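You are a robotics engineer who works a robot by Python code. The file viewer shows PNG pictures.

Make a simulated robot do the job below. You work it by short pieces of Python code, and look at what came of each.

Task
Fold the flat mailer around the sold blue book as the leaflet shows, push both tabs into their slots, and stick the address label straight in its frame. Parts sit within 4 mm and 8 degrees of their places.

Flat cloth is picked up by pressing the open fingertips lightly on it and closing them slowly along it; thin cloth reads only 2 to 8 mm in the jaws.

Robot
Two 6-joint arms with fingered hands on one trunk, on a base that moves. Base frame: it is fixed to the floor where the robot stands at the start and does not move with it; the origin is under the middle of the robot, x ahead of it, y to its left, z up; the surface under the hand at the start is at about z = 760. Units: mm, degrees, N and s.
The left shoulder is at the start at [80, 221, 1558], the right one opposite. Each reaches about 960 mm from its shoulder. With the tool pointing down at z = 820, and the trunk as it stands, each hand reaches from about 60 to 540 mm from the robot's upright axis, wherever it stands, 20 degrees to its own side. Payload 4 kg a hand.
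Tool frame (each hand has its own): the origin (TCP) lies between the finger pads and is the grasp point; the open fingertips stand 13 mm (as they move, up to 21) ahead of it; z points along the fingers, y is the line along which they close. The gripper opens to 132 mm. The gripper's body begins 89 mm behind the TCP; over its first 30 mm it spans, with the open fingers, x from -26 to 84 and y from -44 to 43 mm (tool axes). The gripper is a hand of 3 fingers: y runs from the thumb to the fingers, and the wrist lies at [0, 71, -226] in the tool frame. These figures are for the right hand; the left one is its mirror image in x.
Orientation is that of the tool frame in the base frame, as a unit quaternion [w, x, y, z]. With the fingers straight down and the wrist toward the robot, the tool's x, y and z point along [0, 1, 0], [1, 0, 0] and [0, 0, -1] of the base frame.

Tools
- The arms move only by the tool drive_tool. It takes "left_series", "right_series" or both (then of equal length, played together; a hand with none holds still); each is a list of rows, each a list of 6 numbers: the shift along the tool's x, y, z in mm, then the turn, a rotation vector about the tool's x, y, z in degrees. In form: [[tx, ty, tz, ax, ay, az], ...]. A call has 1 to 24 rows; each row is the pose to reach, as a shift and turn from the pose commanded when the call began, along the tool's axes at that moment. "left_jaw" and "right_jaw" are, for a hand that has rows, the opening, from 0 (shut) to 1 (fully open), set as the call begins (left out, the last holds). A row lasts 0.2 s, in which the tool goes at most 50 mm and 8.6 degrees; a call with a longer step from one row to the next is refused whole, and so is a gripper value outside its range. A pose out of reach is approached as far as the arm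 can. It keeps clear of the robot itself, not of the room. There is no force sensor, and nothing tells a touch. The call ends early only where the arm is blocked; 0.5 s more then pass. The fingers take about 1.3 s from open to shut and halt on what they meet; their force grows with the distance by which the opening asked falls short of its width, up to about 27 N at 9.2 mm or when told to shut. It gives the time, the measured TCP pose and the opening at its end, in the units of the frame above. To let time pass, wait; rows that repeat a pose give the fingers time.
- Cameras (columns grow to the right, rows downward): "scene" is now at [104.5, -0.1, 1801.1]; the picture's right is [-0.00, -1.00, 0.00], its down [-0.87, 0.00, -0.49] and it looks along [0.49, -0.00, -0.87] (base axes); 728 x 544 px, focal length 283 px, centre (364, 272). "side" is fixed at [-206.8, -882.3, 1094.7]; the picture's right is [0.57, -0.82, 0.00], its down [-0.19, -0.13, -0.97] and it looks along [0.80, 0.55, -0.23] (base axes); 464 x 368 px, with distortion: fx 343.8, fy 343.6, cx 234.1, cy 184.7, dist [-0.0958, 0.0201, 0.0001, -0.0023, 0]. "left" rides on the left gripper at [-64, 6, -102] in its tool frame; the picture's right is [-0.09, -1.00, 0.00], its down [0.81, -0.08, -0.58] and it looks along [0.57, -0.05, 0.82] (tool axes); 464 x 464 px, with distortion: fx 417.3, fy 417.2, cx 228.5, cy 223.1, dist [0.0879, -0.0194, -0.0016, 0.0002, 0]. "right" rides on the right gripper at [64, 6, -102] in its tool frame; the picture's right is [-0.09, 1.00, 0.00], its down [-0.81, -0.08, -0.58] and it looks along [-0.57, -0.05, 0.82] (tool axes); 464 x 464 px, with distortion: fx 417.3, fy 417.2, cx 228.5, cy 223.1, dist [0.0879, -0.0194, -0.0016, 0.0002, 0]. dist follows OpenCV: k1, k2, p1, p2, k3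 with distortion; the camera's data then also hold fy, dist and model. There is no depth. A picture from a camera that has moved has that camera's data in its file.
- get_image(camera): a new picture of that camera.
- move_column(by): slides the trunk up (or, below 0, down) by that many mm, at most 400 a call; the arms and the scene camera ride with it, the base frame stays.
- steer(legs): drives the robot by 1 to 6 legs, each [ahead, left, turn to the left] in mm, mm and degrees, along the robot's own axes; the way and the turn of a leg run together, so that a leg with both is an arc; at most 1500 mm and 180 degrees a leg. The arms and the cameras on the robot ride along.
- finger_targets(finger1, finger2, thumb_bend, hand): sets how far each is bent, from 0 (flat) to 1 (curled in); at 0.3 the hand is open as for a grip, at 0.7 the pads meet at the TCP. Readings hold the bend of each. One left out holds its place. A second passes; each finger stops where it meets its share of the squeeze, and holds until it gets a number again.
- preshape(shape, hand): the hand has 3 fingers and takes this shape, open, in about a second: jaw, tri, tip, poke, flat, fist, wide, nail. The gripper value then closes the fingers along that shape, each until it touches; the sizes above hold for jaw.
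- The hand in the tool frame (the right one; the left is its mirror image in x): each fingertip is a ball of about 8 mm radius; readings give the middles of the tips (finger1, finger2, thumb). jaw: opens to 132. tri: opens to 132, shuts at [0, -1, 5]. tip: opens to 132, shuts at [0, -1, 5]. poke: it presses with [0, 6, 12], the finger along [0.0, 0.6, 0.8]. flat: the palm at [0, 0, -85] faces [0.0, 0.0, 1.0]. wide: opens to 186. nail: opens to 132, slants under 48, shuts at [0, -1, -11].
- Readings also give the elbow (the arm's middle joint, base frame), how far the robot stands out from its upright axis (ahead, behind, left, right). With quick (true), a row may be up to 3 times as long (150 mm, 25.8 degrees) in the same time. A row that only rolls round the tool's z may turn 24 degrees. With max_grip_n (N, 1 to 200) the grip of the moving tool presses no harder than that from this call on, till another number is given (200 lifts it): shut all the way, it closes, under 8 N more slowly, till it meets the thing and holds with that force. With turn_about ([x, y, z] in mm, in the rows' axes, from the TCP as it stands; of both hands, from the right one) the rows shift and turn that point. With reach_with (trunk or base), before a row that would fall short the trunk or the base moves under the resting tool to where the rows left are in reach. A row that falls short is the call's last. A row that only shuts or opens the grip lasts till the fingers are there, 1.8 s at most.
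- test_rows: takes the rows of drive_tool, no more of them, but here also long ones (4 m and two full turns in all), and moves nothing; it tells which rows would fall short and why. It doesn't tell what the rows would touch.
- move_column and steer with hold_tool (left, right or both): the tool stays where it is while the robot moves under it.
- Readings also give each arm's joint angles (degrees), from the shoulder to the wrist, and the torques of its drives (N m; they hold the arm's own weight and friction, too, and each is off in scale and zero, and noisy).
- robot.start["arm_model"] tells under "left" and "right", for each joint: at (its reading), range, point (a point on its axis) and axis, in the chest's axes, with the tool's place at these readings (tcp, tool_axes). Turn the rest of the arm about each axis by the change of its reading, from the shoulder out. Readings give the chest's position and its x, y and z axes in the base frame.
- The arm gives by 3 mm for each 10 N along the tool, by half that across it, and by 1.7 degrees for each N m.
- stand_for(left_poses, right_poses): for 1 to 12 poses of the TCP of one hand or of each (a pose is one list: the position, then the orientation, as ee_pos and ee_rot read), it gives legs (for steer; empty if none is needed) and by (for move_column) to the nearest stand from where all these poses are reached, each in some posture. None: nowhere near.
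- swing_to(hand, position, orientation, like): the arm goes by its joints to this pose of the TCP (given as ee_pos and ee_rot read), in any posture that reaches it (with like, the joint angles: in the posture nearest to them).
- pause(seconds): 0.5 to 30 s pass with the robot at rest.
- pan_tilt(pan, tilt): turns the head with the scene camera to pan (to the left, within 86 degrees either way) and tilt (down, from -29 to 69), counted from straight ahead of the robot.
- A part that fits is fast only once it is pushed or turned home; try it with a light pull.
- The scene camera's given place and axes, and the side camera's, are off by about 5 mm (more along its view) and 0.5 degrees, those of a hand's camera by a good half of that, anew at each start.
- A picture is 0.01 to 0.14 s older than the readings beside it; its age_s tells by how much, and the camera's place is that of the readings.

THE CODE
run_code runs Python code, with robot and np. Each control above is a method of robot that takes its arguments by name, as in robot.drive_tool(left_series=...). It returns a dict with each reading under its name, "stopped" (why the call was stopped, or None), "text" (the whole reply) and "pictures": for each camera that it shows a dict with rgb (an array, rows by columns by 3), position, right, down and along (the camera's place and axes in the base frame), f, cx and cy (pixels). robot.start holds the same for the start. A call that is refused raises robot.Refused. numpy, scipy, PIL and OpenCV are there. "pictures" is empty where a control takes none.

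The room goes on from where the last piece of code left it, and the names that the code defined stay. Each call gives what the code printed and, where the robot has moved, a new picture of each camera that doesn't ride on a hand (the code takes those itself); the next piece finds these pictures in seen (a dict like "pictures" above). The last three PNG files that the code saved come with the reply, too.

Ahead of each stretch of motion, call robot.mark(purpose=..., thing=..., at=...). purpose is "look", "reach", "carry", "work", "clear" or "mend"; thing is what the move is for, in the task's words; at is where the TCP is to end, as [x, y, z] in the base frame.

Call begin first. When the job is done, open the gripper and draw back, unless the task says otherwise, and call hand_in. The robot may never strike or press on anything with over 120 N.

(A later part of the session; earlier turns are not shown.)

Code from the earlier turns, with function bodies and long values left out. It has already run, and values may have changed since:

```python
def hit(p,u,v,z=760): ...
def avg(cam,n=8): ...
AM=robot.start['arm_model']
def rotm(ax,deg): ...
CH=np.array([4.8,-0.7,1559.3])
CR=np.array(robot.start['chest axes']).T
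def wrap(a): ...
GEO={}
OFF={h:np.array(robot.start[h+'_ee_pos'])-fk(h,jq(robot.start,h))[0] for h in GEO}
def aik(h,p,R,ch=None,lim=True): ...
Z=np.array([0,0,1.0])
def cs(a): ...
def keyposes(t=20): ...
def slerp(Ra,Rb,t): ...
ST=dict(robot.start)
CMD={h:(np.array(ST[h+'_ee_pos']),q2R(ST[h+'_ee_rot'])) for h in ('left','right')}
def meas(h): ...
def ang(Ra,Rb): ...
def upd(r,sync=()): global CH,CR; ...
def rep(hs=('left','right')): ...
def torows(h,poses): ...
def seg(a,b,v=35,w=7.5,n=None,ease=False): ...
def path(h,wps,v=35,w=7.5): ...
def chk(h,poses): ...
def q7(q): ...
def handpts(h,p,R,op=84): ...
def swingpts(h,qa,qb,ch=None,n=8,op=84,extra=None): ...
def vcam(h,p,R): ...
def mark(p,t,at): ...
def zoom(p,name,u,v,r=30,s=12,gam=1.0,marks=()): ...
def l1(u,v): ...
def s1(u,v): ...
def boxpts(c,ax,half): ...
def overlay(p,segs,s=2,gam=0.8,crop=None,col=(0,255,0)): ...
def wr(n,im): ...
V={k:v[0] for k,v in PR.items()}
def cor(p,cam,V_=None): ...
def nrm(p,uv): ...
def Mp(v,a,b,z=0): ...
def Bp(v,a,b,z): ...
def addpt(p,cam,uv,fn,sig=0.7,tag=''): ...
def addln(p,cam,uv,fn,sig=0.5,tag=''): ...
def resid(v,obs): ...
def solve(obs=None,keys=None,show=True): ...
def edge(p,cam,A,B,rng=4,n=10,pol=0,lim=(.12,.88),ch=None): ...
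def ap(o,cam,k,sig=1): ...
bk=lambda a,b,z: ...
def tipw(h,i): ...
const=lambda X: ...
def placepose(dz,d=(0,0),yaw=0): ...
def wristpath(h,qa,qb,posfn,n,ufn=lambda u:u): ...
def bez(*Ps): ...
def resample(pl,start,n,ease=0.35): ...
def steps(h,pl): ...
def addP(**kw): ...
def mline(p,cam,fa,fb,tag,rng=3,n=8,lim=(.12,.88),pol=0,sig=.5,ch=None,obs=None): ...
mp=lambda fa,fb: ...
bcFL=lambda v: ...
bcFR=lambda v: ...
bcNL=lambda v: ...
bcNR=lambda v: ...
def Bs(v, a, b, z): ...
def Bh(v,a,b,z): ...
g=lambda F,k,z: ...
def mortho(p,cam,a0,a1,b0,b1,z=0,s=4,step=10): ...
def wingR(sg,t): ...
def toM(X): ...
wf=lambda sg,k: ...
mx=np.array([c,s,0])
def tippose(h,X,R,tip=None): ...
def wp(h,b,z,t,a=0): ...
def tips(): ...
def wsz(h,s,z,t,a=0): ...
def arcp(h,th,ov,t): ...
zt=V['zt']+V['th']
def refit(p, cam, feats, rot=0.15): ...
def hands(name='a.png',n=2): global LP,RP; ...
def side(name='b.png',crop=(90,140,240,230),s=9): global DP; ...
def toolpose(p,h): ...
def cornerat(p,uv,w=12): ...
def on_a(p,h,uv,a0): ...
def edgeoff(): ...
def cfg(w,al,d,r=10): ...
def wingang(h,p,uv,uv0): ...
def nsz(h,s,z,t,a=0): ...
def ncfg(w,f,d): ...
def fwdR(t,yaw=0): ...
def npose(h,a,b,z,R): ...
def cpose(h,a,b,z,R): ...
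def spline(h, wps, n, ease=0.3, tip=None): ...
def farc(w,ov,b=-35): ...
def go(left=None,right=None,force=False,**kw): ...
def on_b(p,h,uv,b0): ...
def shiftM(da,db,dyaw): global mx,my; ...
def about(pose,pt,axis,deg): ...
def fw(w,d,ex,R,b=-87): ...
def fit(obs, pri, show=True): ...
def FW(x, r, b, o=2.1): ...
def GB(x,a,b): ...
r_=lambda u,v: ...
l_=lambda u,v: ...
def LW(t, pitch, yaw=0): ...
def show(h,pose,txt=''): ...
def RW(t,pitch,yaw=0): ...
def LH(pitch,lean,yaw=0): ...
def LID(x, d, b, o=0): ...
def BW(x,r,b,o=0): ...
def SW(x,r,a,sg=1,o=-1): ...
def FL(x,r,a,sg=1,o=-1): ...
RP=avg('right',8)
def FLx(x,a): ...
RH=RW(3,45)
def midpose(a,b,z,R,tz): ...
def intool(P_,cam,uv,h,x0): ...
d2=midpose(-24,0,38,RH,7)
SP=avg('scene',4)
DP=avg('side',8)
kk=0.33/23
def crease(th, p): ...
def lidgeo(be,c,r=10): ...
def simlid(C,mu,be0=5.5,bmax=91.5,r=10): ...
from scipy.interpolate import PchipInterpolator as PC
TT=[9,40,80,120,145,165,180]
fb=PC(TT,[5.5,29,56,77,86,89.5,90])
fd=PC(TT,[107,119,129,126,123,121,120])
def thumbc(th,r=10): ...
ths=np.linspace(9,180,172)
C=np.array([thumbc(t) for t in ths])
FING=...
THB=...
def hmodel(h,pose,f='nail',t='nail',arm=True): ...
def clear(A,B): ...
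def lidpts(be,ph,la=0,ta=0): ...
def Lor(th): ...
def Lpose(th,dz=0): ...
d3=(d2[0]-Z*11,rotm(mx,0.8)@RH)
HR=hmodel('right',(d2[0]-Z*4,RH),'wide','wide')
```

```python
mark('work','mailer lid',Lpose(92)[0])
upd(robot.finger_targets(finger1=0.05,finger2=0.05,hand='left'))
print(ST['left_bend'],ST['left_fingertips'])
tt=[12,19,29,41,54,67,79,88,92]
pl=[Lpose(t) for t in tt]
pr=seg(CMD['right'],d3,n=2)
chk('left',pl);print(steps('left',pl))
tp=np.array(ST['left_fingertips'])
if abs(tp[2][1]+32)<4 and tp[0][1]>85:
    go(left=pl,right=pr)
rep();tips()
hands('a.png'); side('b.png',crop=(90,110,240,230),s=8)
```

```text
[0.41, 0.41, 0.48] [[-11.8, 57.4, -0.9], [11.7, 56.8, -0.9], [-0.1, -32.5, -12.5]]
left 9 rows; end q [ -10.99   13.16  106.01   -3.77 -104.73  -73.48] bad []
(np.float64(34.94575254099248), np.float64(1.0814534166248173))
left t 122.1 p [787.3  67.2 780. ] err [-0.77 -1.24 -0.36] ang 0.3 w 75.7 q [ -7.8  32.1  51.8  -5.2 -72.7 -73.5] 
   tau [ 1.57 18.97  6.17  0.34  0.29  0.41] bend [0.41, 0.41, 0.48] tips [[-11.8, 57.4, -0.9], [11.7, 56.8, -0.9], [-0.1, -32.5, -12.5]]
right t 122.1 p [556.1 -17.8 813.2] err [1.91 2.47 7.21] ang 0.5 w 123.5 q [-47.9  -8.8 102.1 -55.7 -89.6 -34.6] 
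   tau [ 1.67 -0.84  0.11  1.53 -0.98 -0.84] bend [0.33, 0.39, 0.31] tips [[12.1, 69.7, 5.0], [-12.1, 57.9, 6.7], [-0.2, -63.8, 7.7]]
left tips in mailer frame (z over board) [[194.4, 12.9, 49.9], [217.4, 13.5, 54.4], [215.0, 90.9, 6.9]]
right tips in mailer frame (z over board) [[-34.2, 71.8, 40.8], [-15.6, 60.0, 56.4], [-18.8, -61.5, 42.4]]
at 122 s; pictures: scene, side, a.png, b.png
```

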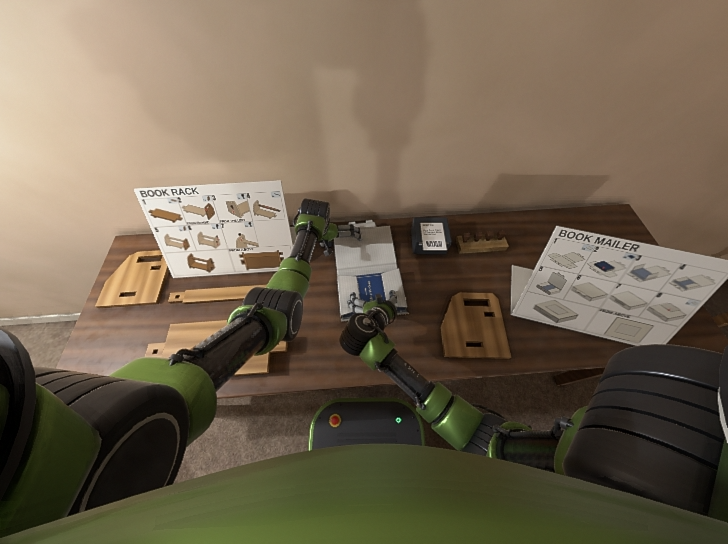

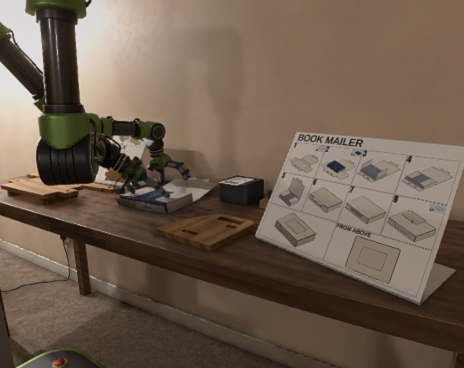

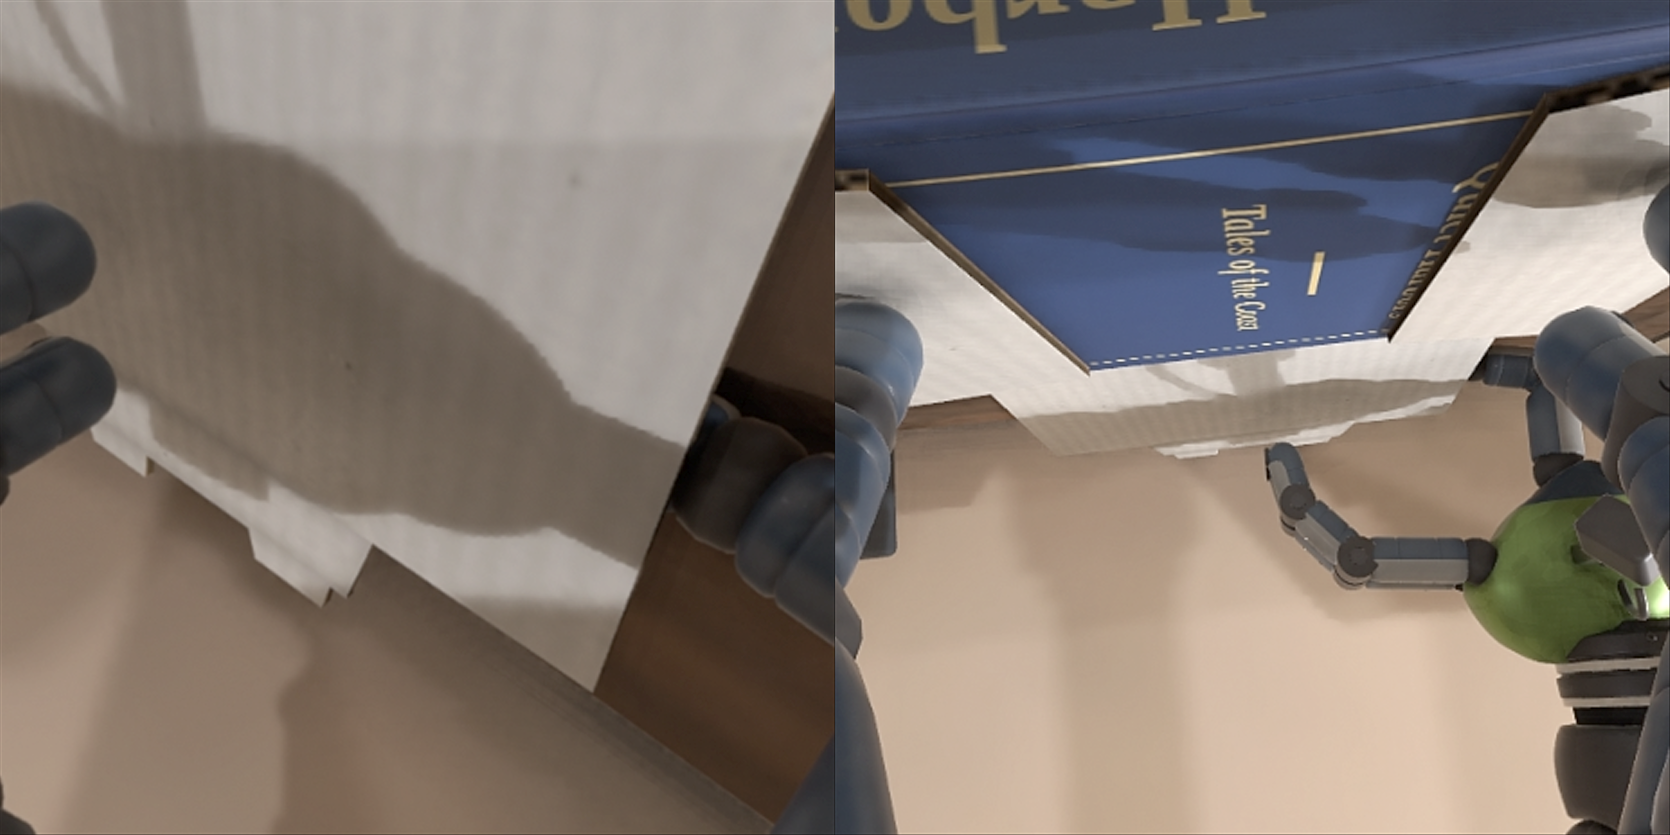

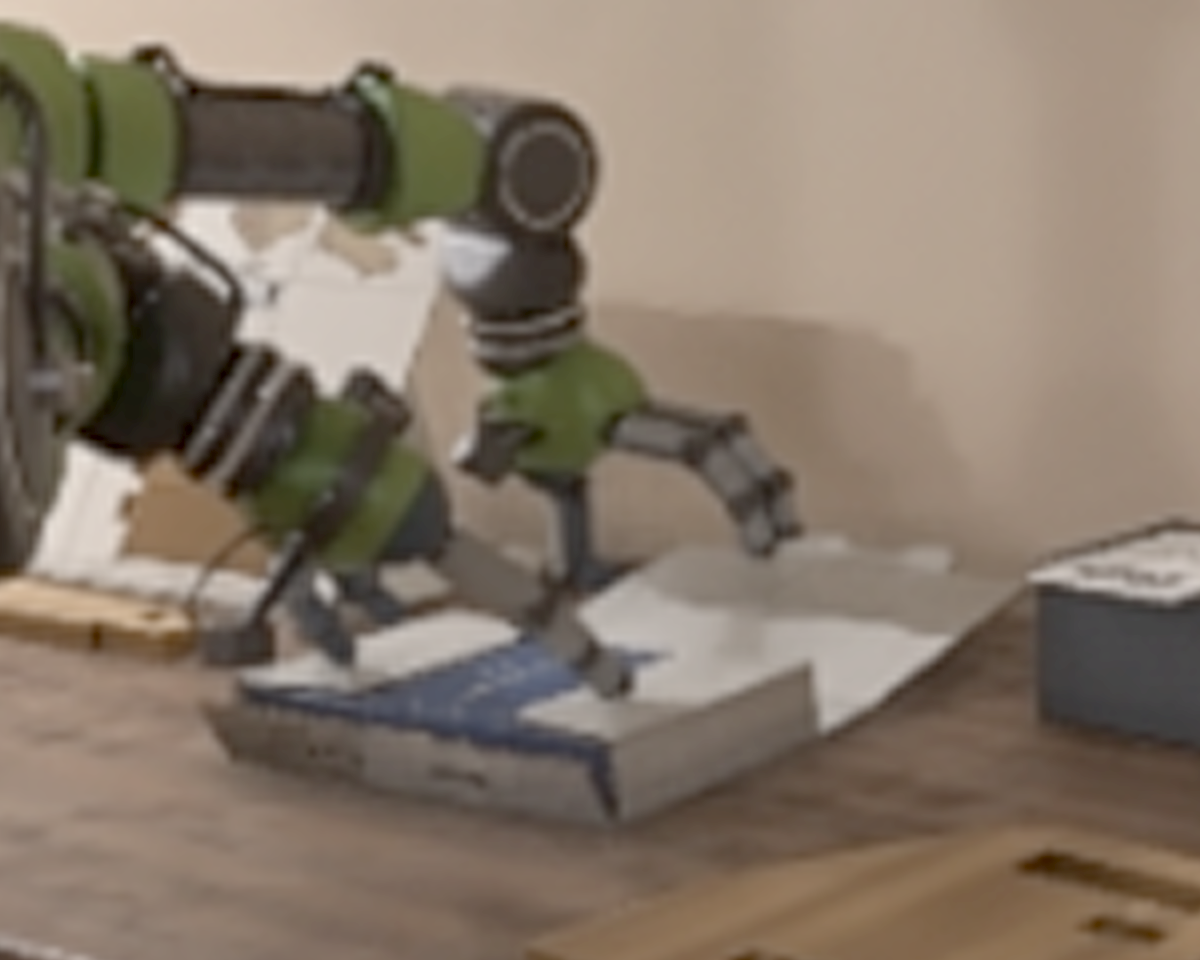

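```python
r=robot.get_image(camera='left');print(r['text'][:1500]);print([k for k in r])
```

```text
taken
['stopped', 'text', 'taken', 'pictures']
at 122 s; pictures: none, as the robot has not moved
```

```python
hands('a.png'); side('b.png',crop=(90,110,240,230),s=8)
print(toolpose(RP,'right')[0]-CMD['right'][0])
```

```text
[1.23 2.07 6.82]
at 122 s; pictures: a.png, b.png
```

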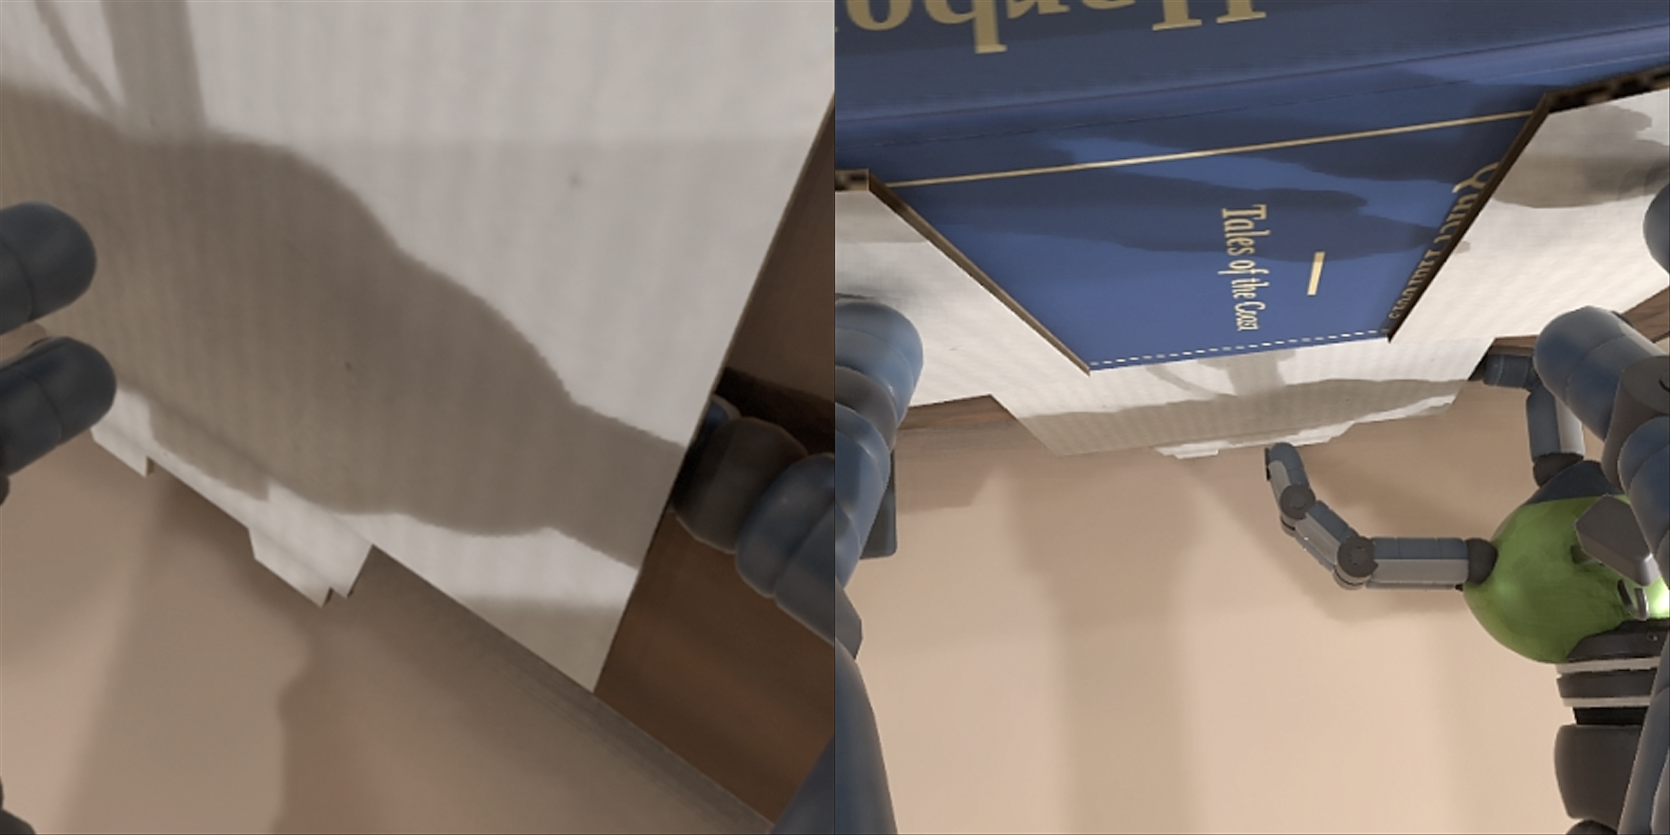

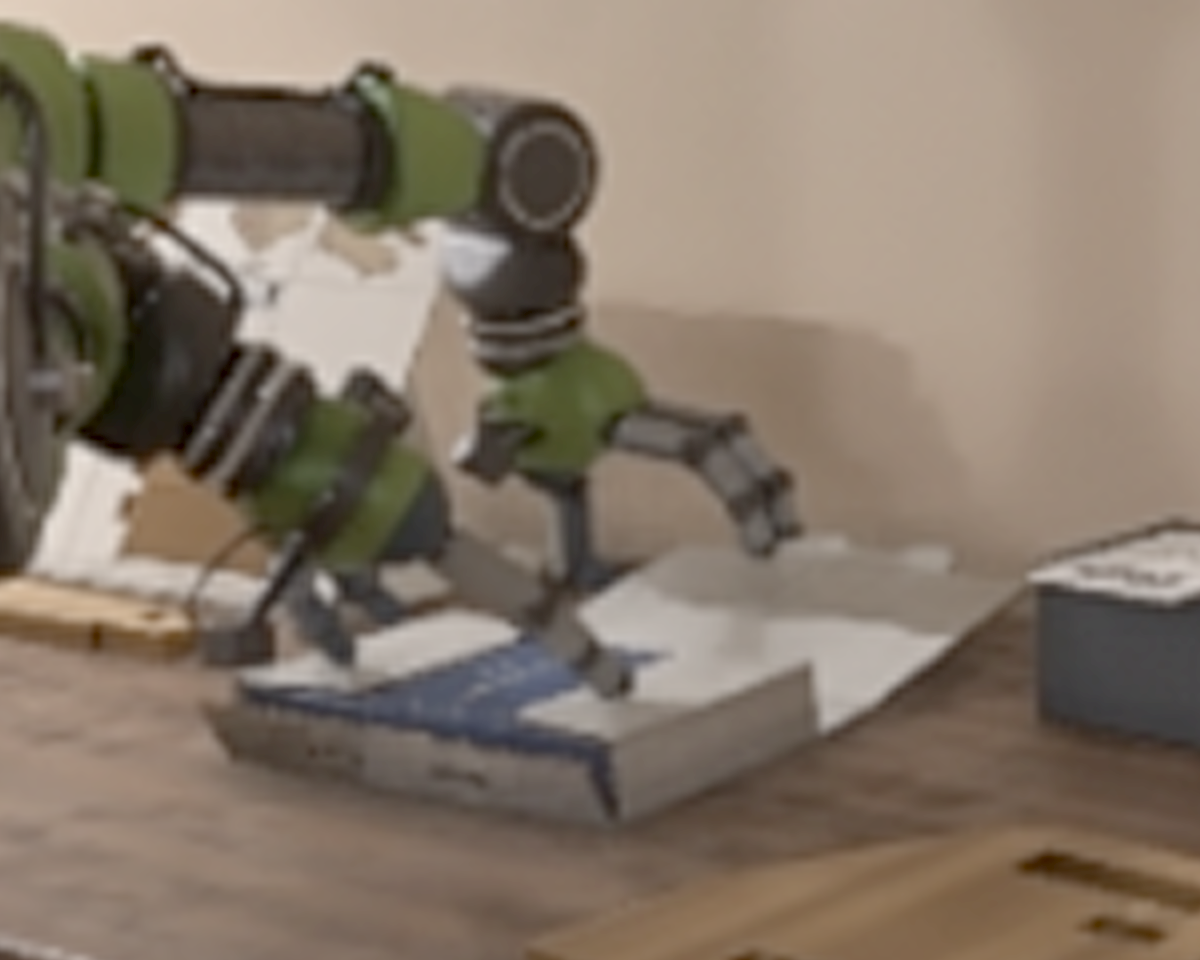

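```python
RPflat=RP
pl=[Lpose(t) for t in [12,19,29,40,49,54]]
go(left=pl)
rep();tips()
hands('a.png'); side('b.png',crop=(90,110,240,230),s=8)
```

```text
left t 123.9 p [752.5  60.9 890. ] err [-1.05  0.38  0.46] ang 0.3 w 109.4 q [ -8.1  23.8  82.6  -3.1 -92.  -75.5] 
   tau [ 1.81 17.18  7.47  0.83  0.29  0.31] bend [0.14, 0.1, 0.48] tips [[-12.0, 90.4, -3.9], [11.7, 94.9, -6.7], [-0.2, -32.9, -10.4]]
right t 123.9 p [554.7 -19.6 813.8] err [0.51 0.67 7.81] ang 0.4 w 123.2 q [-47.7  -8.8 102.2 -55.7 -89.6 -34.7] 
   tau [ 0.14 -0.82 -0.25  1.75 -0.71 -0.87] bend [0.33, 0.42, 0.32] tips [[12.2, 69.0, 5.8], [-12.3, 54.2, 7.8], [0.3, -63.8, 7.9]]
left tips in mailer frame (z over board) [[150.4, -10.2, 183.9], [172.1, -11.8, 194.8], [181.2, 87.3, 113.7]]
right tips in mailer frame (z over board) [[-35.1, 69.5, 40.8], [-16.0, 54.7, 56.2], [-20.8, -63.1, 42.4]]
at 124 s; pictures: scene, side, a.png, b.png
```

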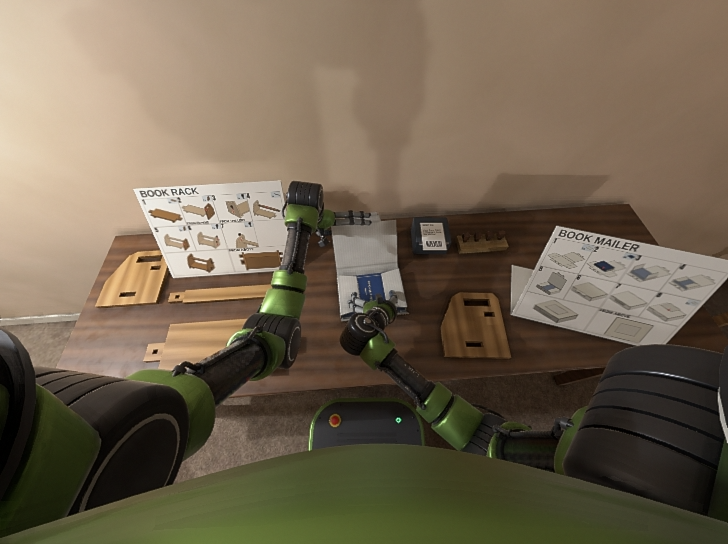

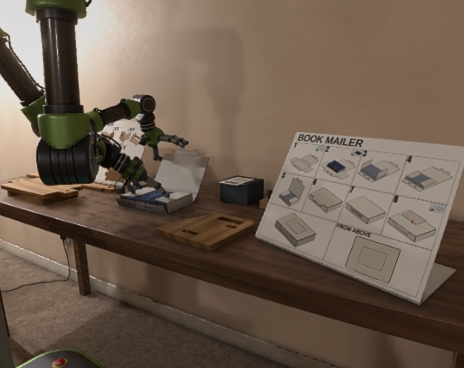

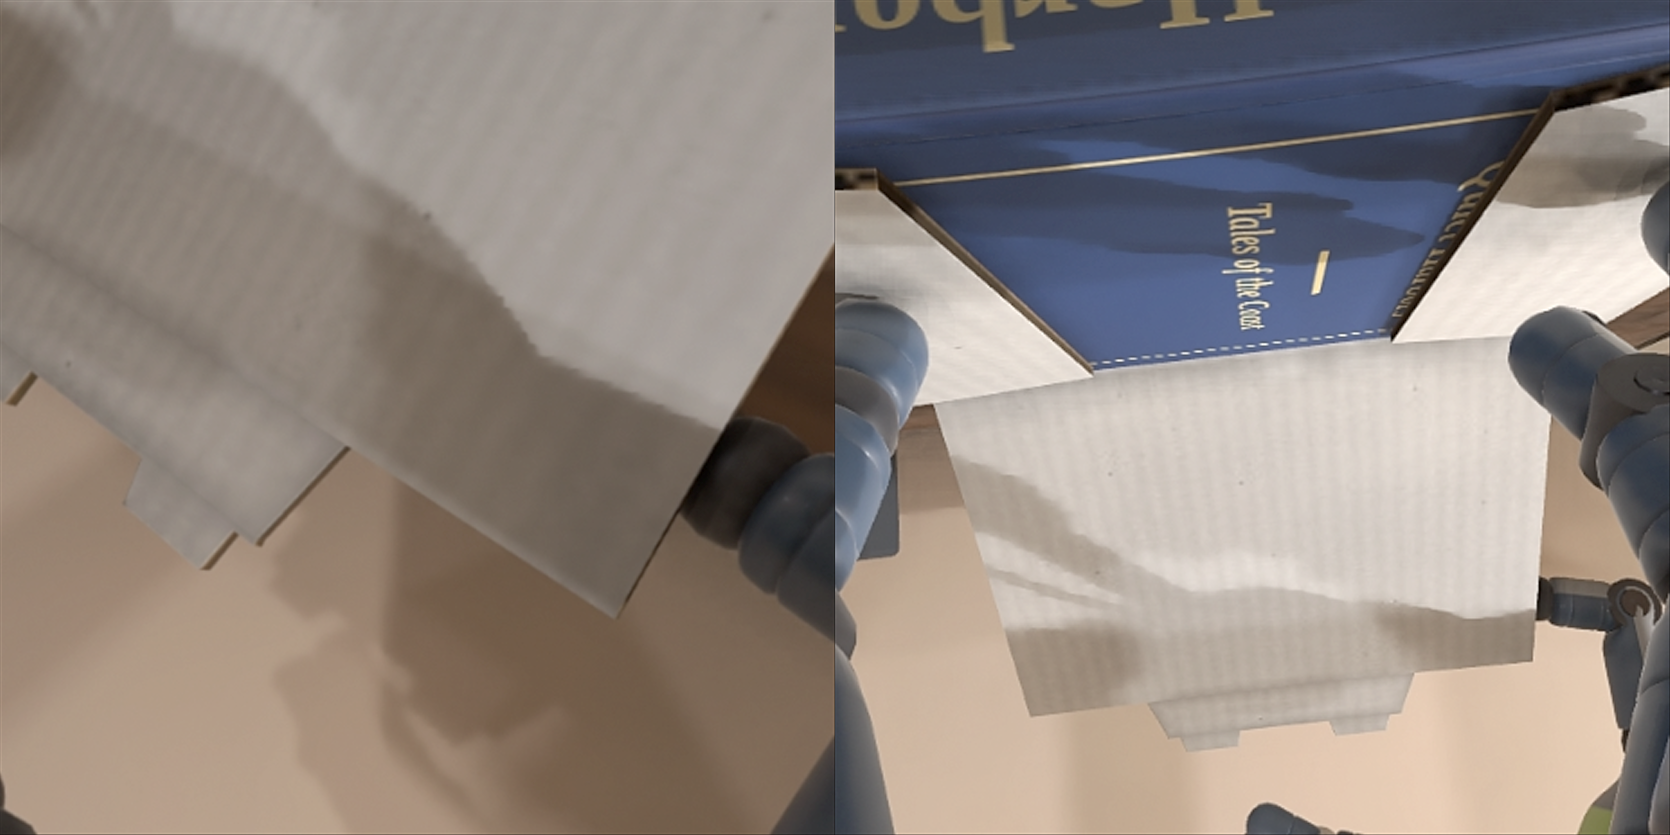

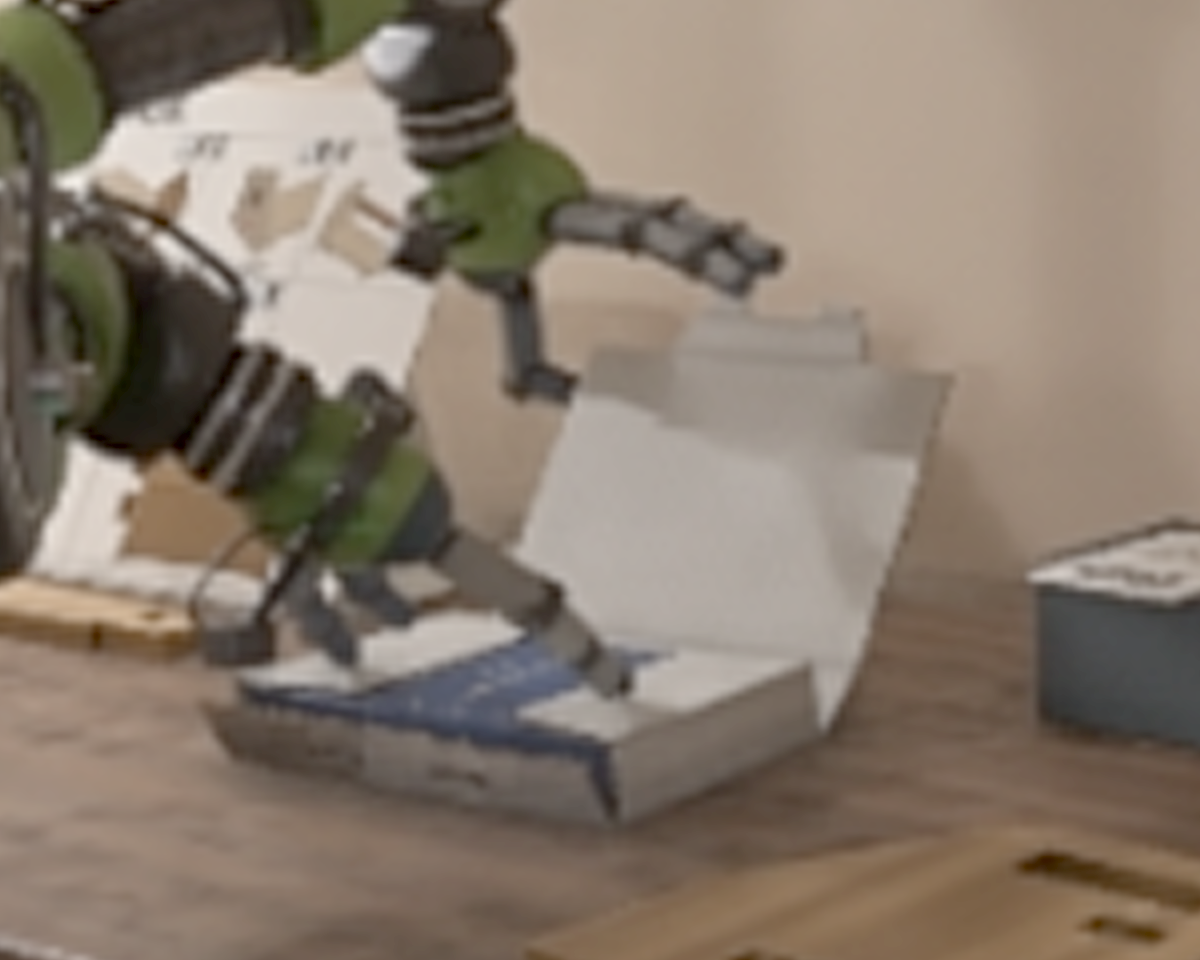

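```python
def FT(x,a,sg):  # flap tip, upper edge
    return (a,sg*x['tl' if sg>0 else 'tr'],x['zl' if sg>0 else 'zr'])
wr('a.png',np.vstack([np.hstack([zoom(RP,None,*c,20,16,0.6) for c in ((400,55),(310,187))]),np.hstack([zoom(RP,None,*c,20,16,0.6) for c in ((25,100),(143,205))])]))
obs=[(RP,'right',r_(1532,661),lambda x:LID(x,x['L'],104.4,-1)),(RP,'right',r_(1031,715),lambda x:LID(x,x['L'],-104.4,-1)),
 (LP,'left',l_(617,617),lambda x:LID(x,x['L'],104.4,-1)),(LP,'left',l_(346,445),lambda x:LID(x,x['L'],55,-1),2),
 (LP,'left',l_(828,245),lambda x:(LID(x,0,104.4,-1),LID(x,149,104.4,-1))),
 (RP,'right',r_(935,405),lambda x:(LID(x,0,-104.4,-1),LID(x,149,-104.4,-1))),(RP,'right',r_(1551,425),lambda x:(LID(x,0,104.4,-1),LID(x,149,104.4,-1)))]
x=fit(obs,dict(be=(36,8),ph=(19,8),L=(148.7,0.7),da=(0,1.5),db=(0,2),dy=(0,1)))
```

```text
da=0.7(1.0) db=-0.2(0.9) dy=0.2(0.3) dz=0.4(0.8) be=40.2(2.2) ph=14.3(2.5) L=149.0(0.7) 
 res [0.5, 1.2, 0.7, 0.8, 0.9, 0.2, 0.1]
at 124 s; pictures: a.png
```

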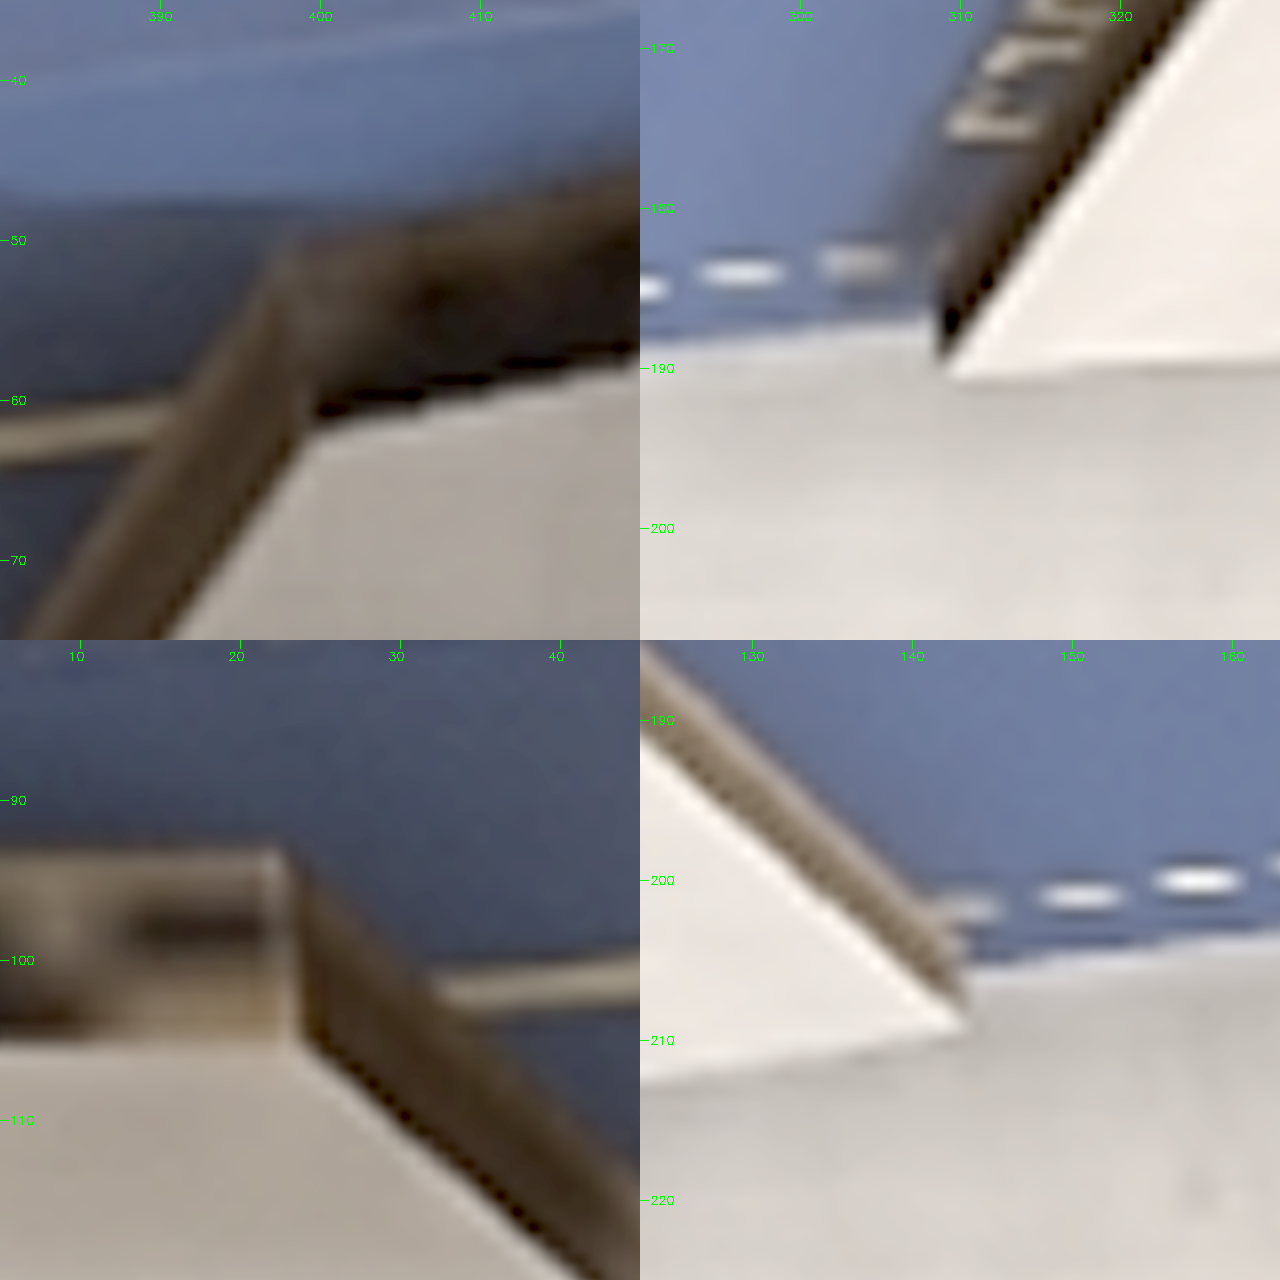

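```python
q=cor(RP,'right')
for nm,uv in [('Lfront',(398,50.5)),('Rfront',(22.5,93.2)),('gold L',(385,61.7)),('gold R',(37,102.0)),('Lrear low',(308.6,186.8)),('Rrear low',(143,205.7)),('goldrear',(296.5,184)),('goldrear',(151,201)),('edge',(295,188.5)),('edge',(155,204.5))]:
    print(nm,toM(hit(q,*uv,zt+29.3)).round(1),toM(hit(q,*uv,zt+30.3)).round(1))
```

```text
Lfront [-55.7  42.8  29.3] [-57.5  41.9  30.3]
Rfront [-55.4 -42.   29.3] [-57.3 -41.1  30.3]
gold L [-51.6  41.4  29.3] [-53.5  40.6  30.3]
gold R [-50.9 -41.   29.3] [-52.8 -40.1  30.3]
Lrear low [67.9 43.3 29.3] [63.5 42.5 30.3]
Rrear low [ 69.7 -43.8  29.3] [ 65.4 -42.9  30.3]
goldrear [58.8 35.8 29.3] [54.6 35.1 30.3]
goldrear [ 61.1 -37.8  29.3] [ 56.9 -37.   30.3]
edge [68.3 36.3 29.3] [63.9 35.6 30.3]
edge [ 69.9 -37.5  29.3] [ 65.6 -36.7  30.3]
at 124 s; pictures: none, as the robot has not moved
```

```python
pl=[Lpose(t) for t in [60,71,84,97,110,122,133,139]]
chk('left',pl);print(steps('left',pl))
mark('work','mailer lid',pl[-1][0])
go(left=pl)
rep();tips()
hands('a.png'); side('b.png',crop=(90,110,240,230),s=8)
```

```text
left 8 rows; end q [ -14.96    0.29  116.6    -2.51 -108.39  -68.99] bad []
(np.float64(34.17144469893291), np.float64(1.8666666666666716))
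left t 126.2 p [561.6  37.4 898.9] err [-1.71  0.54  0.79] ang 0.5 w 115.6 q [ -15.2    0.1  116.7   -2.9 -107.8  -68.8] 
   tau [ 1.9   7.53  5.95  0.46 -0.08  0.23] bend [0.06, 0.05, 0.48] tips [[-11.7, 98.8, -8.7], [12.9, 99.1, -9.4], [-0.1, -30.9, -12.2]]
right t 126.2 p [554.6 -19.2 813.9] err [0.41 1.07 7.91] ang 0.7 w 124.0 q [-47.7  -8.8 102.1 -55.6 -89.4 -34.7] 
   tau [ 0.02 -0.29 -0.52  1.65 -0.9  -0.88] bend [0.33, 0.4, 0.32] tips [[12.2, 69.0, 5.8], [-12.0, 57.2, 8.5], [0.3, -63.8, 7.9]]
left tips in mailer frame (z over board) [[-37.3, -13.2, 204.2], [-13.2, -12.9, 208.9], [-12.9, 87.3, 125.0]]
right tips in mailer frame (z over board) [[-35.3, 69.9, 40.9], [-16.0, 58.2, 55.8], [-20.6, -62.6, 42.5]]
at 126 s; pictures: scene, side, a.png, b.png
```

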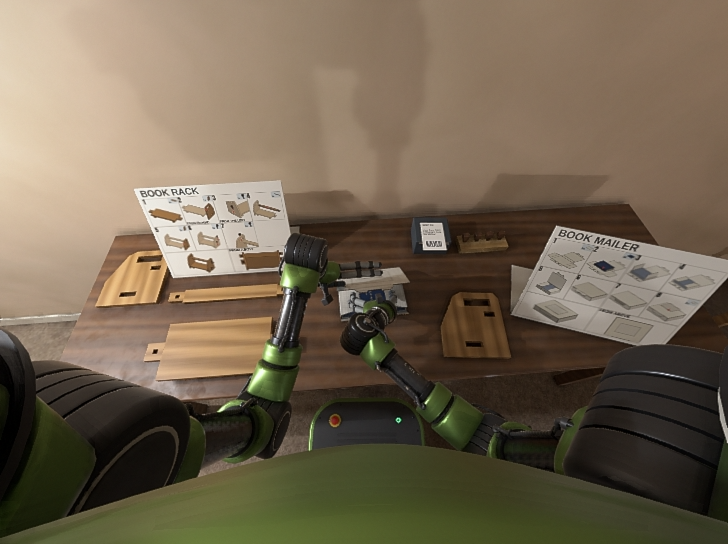

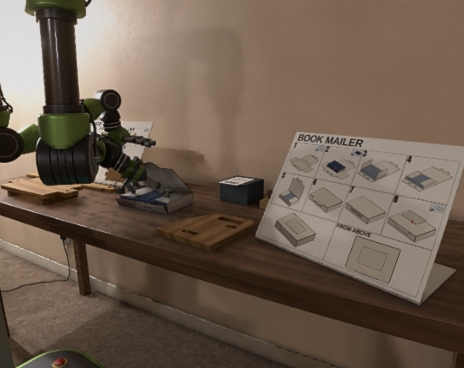

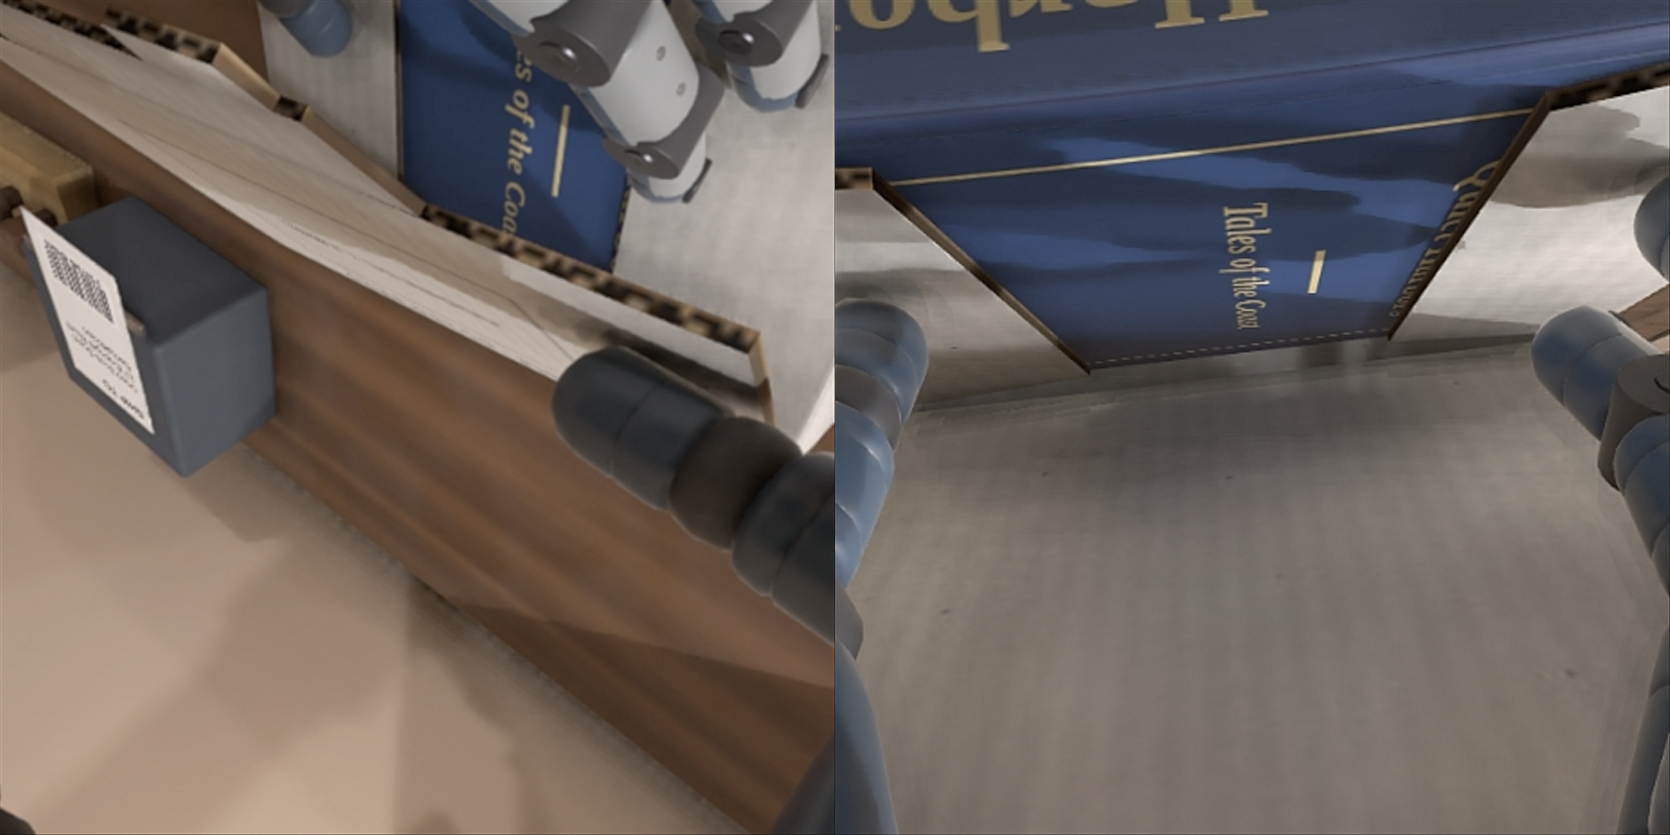

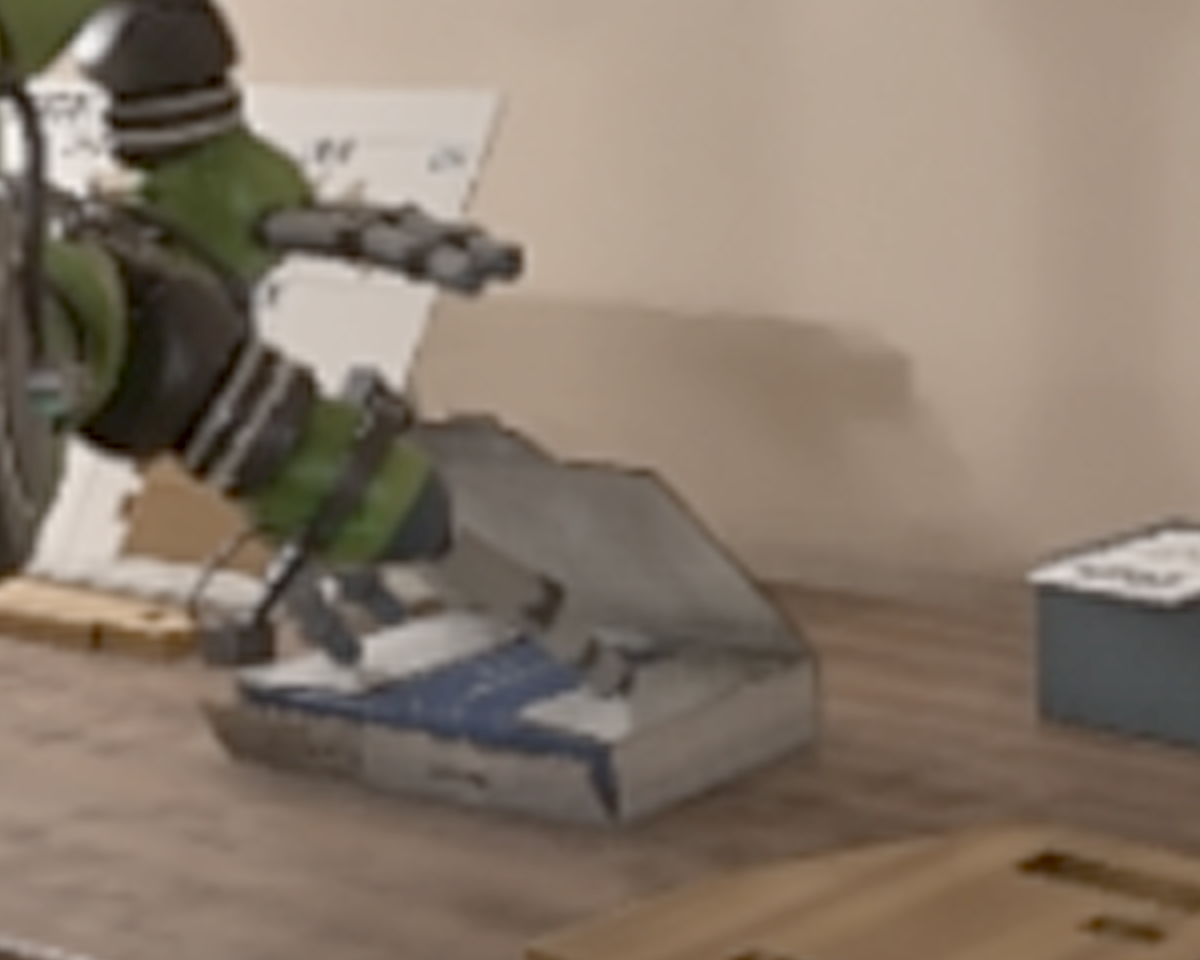

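```python
DP=avg('side',24);SP=avg('scene',24)
wr('a.png',overlay(DP,[],8,0.8,crop=(255,125,464,310)))
wr('b.png',overlay(SP,[],7,0.8,crop=(505,220,728,360)))
d_=lambda u,v,s=8,o=(90,110):(o[0]+u/s,o[1]+v/s)
obs=[(LP,'left',l_(756,386),lambda x:LID(x,x['L'],104.4,1)),(LP,'left',l_(757,335),lambda x:LID(x,x['L'],104.4,-1),2),
 (LP,'left',l_(420,216),lambda x:LID(x,x['L'],55,1),3),
 (LP,'left',l_(773,420),lambda x:(LID(x,0,104.4,-1),LID(x,149,104.4,-1)),3),
 (LP,'left',np.array([l_(200,192),l_(380,292),l_(540,372)]),lambda x:(LID(x,0,-104,1),LID(x,0,104,1)),2),
 (DP,'side',d_(650,470),lambda x:LID(x,x['L'],-104.4,0)),(DP,'side',d_(817,657),lambda x:LID(x,0,-104.4,0))]
x=fit(obs,dict(be=(88,8),ph=(50,8),L=(149,0.7),da=(0,1.5),db=(0,2),dy=(0,1)))
```

```text
da=-0.4(1.5) db=1.8(0.5) dy=-1.7(0.6) dz=-0.3(0.8) be=92.9(2.6) ph=44.7(2.8) L=148.9(0.7) 
 res [1.7, 8.8, 2.5, 0.4, 0.7, 1.2, 0.7]
at 126 s; pictures: a.png, b.png
```

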